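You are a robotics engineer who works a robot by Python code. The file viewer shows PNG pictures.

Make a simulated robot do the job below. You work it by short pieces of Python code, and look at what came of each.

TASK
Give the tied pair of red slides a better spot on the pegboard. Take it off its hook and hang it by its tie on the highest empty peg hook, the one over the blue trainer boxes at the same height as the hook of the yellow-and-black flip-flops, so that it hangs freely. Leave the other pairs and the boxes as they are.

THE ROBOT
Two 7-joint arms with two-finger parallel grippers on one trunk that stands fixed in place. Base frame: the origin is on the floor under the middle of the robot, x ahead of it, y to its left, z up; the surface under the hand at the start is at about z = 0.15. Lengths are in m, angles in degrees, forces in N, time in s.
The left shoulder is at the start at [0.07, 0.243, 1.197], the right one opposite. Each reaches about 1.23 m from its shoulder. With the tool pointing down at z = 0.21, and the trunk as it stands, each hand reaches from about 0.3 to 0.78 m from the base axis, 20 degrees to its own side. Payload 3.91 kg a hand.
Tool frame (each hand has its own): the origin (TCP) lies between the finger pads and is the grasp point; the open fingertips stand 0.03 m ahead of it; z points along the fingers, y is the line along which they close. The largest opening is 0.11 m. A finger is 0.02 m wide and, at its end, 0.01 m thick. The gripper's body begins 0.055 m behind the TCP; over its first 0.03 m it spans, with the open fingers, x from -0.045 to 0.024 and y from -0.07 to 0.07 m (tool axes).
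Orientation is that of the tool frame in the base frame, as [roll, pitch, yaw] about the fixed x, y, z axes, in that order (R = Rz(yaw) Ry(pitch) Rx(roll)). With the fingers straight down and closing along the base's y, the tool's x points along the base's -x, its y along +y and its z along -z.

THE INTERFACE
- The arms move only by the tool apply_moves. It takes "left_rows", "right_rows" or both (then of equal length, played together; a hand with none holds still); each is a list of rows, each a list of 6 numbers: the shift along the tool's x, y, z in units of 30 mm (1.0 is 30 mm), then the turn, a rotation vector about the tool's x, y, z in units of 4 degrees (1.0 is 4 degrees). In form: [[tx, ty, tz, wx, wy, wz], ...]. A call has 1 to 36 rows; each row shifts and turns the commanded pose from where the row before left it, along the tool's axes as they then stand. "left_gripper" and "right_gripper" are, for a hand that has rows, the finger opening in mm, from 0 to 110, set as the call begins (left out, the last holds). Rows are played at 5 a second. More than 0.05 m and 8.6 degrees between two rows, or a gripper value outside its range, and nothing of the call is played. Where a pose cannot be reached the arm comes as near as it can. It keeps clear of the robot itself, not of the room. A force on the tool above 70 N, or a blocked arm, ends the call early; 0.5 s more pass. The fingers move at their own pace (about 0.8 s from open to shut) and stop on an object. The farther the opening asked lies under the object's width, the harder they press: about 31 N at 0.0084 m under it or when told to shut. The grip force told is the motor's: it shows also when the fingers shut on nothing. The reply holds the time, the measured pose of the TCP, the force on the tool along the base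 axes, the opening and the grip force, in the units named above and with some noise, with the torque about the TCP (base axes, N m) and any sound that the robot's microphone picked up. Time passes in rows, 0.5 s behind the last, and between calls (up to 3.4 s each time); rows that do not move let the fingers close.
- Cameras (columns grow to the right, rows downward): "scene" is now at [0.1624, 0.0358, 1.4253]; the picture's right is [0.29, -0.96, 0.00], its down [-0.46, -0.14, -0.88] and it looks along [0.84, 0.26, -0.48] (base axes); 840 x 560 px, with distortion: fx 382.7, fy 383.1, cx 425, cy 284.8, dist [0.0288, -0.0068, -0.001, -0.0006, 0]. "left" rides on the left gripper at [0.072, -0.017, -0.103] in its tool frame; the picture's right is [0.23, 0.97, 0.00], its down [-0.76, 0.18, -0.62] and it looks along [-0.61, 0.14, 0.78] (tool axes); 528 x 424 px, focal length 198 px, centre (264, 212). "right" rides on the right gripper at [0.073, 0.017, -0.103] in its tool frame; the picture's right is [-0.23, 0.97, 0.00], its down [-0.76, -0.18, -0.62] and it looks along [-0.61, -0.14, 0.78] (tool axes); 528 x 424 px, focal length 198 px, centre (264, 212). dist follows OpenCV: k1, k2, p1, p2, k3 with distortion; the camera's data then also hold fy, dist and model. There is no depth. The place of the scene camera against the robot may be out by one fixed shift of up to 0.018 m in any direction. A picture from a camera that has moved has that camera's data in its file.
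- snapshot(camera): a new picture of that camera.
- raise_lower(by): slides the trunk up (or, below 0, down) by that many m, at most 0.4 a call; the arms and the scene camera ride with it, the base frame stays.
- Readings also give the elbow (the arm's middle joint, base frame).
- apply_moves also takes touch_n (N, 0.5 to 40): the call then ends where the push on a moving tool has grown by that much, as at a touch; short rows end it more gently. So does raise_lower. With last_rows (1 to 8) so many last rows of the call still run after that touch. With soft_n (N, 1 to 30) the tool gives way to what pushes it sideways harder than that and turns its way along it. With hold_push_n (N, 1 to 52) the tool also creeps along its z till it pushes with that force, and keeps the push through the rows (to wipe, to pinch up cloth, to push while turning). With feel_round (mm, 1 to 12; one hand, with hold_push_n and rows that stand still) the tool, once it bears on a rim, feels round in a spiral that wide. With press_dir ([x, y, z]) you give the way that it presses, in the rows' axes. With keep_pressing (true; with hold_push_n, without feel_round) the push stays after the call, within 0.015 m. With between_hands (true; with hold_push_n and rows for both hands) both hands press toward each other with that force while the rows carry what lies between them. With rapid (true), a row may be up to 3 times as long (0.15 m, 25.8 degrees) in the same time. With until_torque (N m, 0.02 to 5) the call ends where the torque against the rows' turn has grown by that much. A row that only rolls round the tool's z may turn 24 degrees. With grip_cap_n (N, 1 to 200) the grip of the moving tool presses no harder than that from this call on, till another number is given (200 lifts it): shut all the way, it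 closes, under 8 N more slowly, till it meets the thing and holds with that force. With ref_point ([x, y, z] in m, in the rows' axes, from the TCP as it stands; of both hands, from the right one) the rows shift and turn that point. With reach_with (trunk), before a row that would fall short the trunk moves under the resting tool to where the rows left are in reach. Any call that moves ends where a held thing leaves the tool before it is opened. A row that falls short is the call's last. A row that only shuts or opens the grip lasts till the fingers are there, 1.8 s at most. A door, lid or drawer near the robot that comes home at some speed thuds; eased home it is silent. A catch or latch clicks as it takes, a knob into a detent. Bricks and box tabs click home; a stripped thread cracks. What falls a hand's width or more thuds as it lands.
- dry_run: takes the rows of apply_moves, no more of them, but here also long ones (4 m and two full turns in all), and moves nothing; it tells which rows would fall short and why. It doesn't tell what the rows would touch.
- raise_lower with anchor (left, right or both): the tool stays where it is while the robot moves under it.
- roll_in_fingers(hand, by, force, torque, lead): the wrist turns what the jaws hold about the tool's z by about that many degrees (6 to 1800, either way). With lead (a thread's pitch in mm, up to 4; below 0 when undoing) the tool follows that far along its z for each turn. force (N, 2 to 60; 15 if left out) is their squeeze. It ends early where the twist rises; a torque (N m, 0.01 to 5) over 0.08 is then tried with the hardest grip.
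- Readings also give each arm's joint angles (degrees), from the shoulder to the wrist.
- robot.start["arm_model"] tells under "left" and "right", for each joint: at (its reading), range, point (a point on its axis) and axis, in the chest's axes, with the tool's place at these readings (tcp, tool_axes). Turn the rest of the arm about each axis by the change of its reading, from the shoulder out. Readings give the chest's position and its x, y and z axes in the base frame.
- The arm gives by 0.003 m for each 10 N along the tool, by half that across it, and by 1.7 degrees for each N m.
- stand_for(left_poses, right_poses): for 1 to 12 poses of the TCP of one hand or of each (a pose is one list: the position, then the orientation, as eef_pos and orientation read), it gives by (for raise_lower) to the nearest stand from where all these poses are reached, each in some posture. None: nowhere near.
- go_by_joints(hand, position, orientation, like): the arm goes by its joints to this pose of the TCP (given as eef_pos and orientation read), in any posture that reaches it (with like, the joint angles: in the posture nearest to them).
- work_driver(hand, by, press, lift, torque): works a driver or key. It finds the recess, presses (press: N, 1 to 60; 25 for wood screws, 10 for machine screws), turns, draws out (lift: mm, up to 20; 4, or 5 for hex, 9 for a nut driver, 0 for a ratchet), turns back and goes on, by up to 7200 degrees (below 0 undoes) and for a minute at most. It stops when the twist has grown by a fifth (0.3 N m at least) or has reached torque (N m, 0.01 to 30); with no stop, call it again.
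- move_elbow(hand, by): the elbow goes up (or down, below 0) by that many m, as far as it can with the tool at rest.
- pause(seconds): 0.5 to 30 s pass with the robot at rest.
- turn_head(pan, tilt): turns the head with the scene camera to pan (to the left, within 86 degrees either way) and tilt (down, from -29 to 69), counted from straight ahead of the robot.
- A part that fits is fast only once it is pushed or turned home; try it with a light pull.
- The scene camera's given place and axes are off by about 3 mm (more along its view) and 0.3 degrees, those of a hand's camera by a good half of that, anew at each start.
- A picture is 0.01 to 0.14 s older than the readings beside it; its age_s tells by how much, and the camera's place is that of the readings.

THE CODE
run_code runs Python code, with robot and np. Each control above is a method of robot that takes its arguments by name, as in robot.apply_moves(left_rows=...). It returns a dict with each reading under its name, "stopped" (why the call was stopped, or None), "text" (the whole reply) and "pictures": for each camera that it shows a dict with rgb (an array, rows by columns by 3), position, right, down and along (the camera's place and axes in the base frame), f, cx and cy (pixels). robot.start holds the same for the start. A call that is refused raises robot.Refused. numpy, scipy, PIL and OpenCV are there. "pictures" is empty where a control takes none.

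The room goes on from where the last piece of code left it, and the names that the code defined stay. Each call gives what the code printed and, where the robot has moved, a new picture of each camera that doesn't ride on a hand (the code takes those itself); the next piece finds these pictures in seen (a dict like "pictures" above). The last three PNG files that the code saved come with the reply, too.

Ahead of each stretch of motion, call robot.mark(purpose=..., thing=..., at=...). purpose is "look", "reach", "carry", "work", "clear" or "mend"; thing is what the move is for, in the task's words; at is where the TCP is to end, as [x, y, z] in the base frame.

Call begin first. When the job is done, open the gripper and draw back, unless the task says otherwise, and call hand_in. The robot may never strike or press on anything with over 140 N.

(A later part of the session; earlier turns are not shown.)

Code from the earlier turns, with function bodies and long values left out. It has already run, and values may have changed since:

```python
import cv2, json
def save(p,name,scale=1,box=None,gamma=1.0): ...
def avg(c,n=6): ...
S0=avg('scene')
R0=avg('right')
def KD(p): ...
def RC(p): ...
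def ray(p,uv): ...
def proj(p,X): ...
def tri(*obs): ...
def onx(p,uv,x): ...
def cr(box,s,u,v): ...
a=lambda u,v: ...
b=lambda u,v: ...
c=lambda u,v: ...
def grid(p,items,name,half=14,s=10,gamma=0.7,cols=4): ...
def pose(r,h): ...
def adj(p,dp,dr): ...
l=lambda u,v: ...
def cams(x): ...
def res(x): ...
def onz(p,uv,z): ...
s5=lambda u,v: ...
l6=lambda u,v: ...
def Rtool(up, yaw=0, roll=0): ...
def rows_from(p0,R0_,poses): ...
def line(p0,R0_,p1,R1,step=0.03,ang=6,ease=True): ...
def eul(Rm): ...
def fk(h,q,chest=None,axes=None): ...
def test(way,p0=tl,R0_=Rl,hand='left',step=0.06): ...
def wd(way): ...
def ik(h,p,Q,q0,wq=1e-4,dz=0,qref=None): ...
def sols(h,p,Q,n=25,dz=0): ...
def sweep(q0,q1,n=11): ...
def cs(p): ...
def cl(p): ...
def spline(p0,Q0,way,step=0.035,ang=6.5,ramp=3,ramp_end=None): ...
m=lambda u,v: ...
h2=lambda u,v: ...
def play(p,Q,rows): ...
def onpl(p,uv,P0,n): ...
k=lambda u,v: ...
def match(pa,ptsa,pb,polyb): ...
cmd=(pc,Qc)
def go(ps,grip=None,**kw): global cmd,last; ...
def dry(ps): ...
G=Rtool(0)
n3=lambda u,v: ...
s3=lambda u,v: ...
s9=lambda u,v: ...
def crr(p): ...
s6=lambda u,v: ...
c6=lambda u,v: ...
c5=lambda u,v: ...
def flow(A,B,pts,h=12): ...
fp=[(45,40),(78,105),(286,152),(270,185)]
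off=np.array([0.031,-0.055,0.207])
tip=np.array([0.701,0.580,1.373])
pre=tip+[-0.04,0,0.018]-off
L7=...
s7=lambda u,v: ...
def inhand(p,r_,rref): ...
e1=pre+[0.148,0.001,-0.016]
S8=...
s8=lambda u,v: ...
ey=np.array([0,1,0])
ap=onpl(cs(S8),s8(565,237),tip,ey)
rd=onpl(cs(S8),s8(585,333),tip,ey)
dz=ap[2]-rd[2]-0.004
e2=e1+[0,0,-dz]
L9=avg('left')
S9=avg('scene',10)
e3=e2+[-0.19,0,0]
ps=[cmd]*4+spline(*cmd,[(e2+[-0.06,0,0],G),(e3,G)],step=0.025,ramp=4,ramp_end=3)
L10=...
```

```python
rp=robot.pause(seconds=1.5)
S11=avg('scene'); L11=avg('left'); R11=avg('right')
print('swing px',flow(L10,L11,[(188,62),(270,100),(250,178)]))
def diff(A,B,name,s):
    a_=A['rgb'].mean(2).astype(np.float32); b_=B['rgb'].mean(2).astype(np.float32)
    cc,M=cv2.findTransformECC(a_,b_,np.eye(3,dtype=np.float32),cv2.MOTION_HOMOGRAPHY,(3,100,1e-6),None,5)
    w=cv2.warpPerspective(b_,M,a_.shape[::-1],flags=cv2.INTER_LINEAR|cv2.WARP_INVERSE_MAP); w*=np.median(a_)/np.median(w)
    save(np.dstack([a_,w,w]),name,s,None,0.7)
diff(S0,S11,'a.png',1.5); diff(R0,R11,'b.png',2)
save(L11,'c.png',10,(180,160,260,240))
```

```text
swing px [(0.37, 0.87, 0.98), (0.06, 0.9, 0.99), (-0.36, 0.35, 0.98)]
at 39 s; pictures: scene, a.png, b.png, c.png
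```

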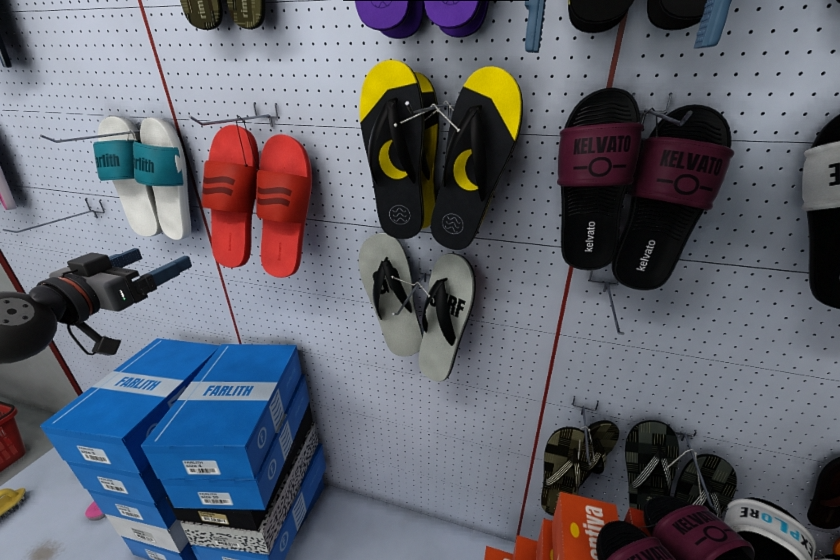

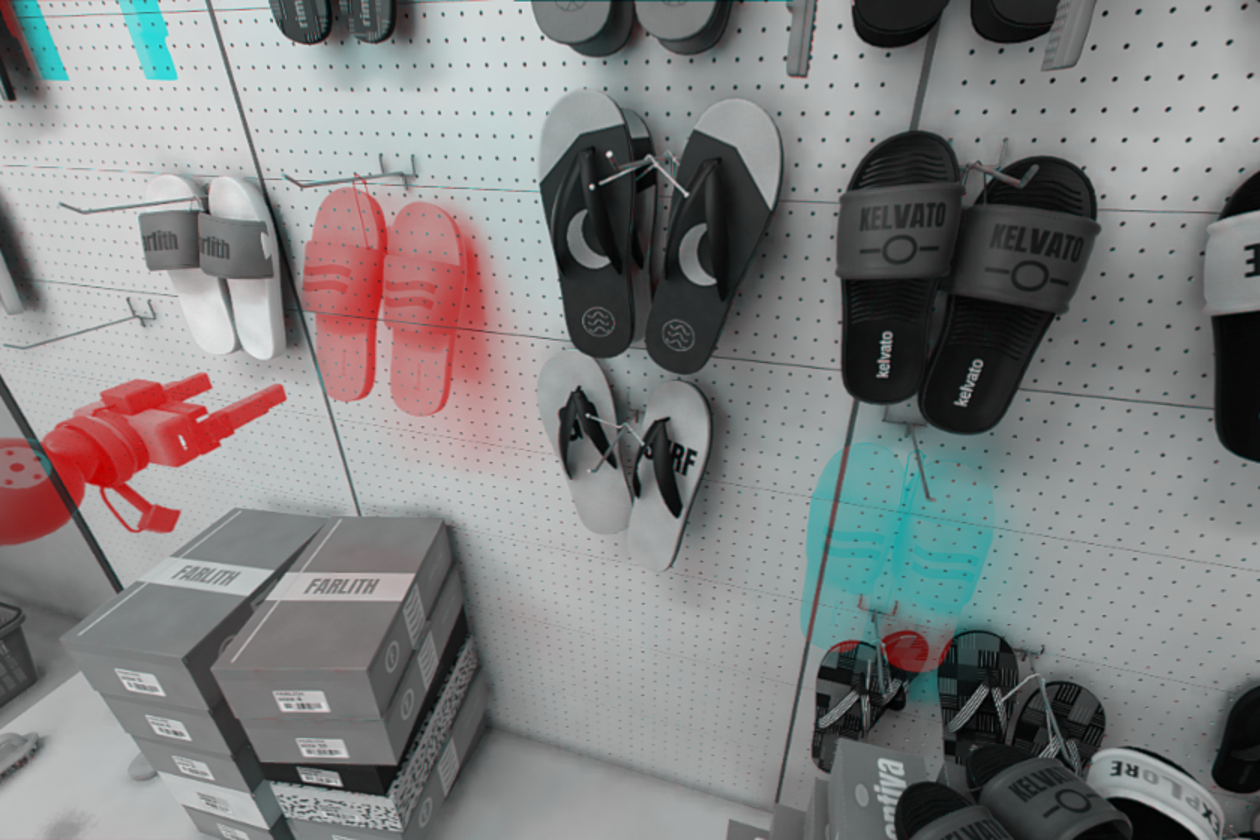

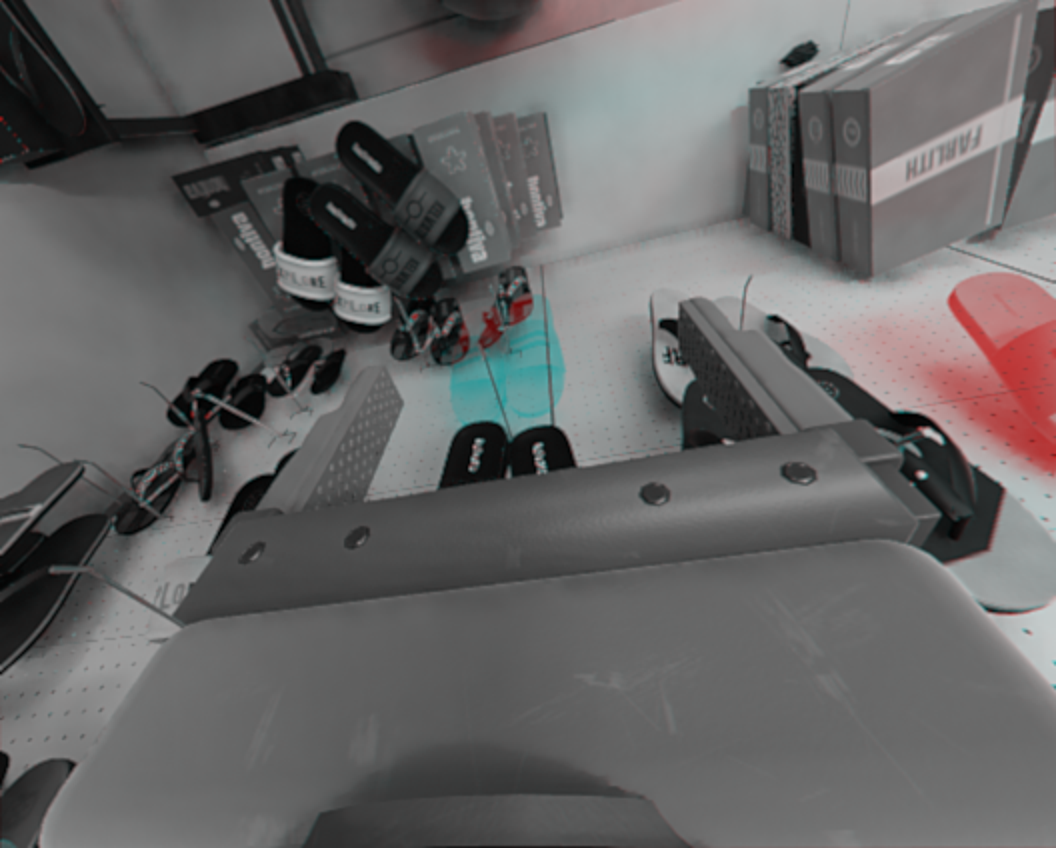

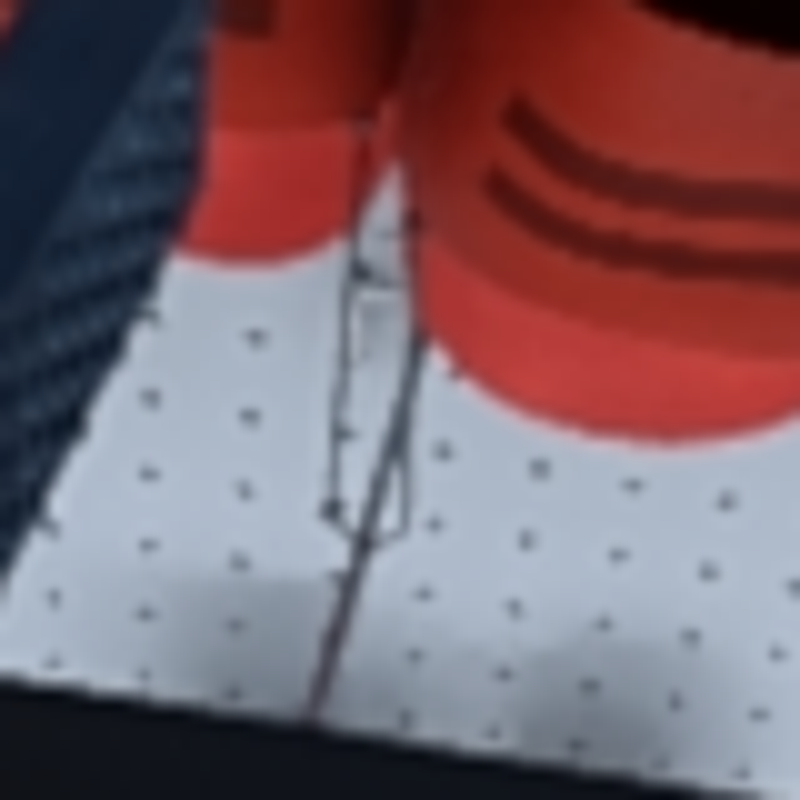

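Request:
hand_in()

```text
Handed in.
```

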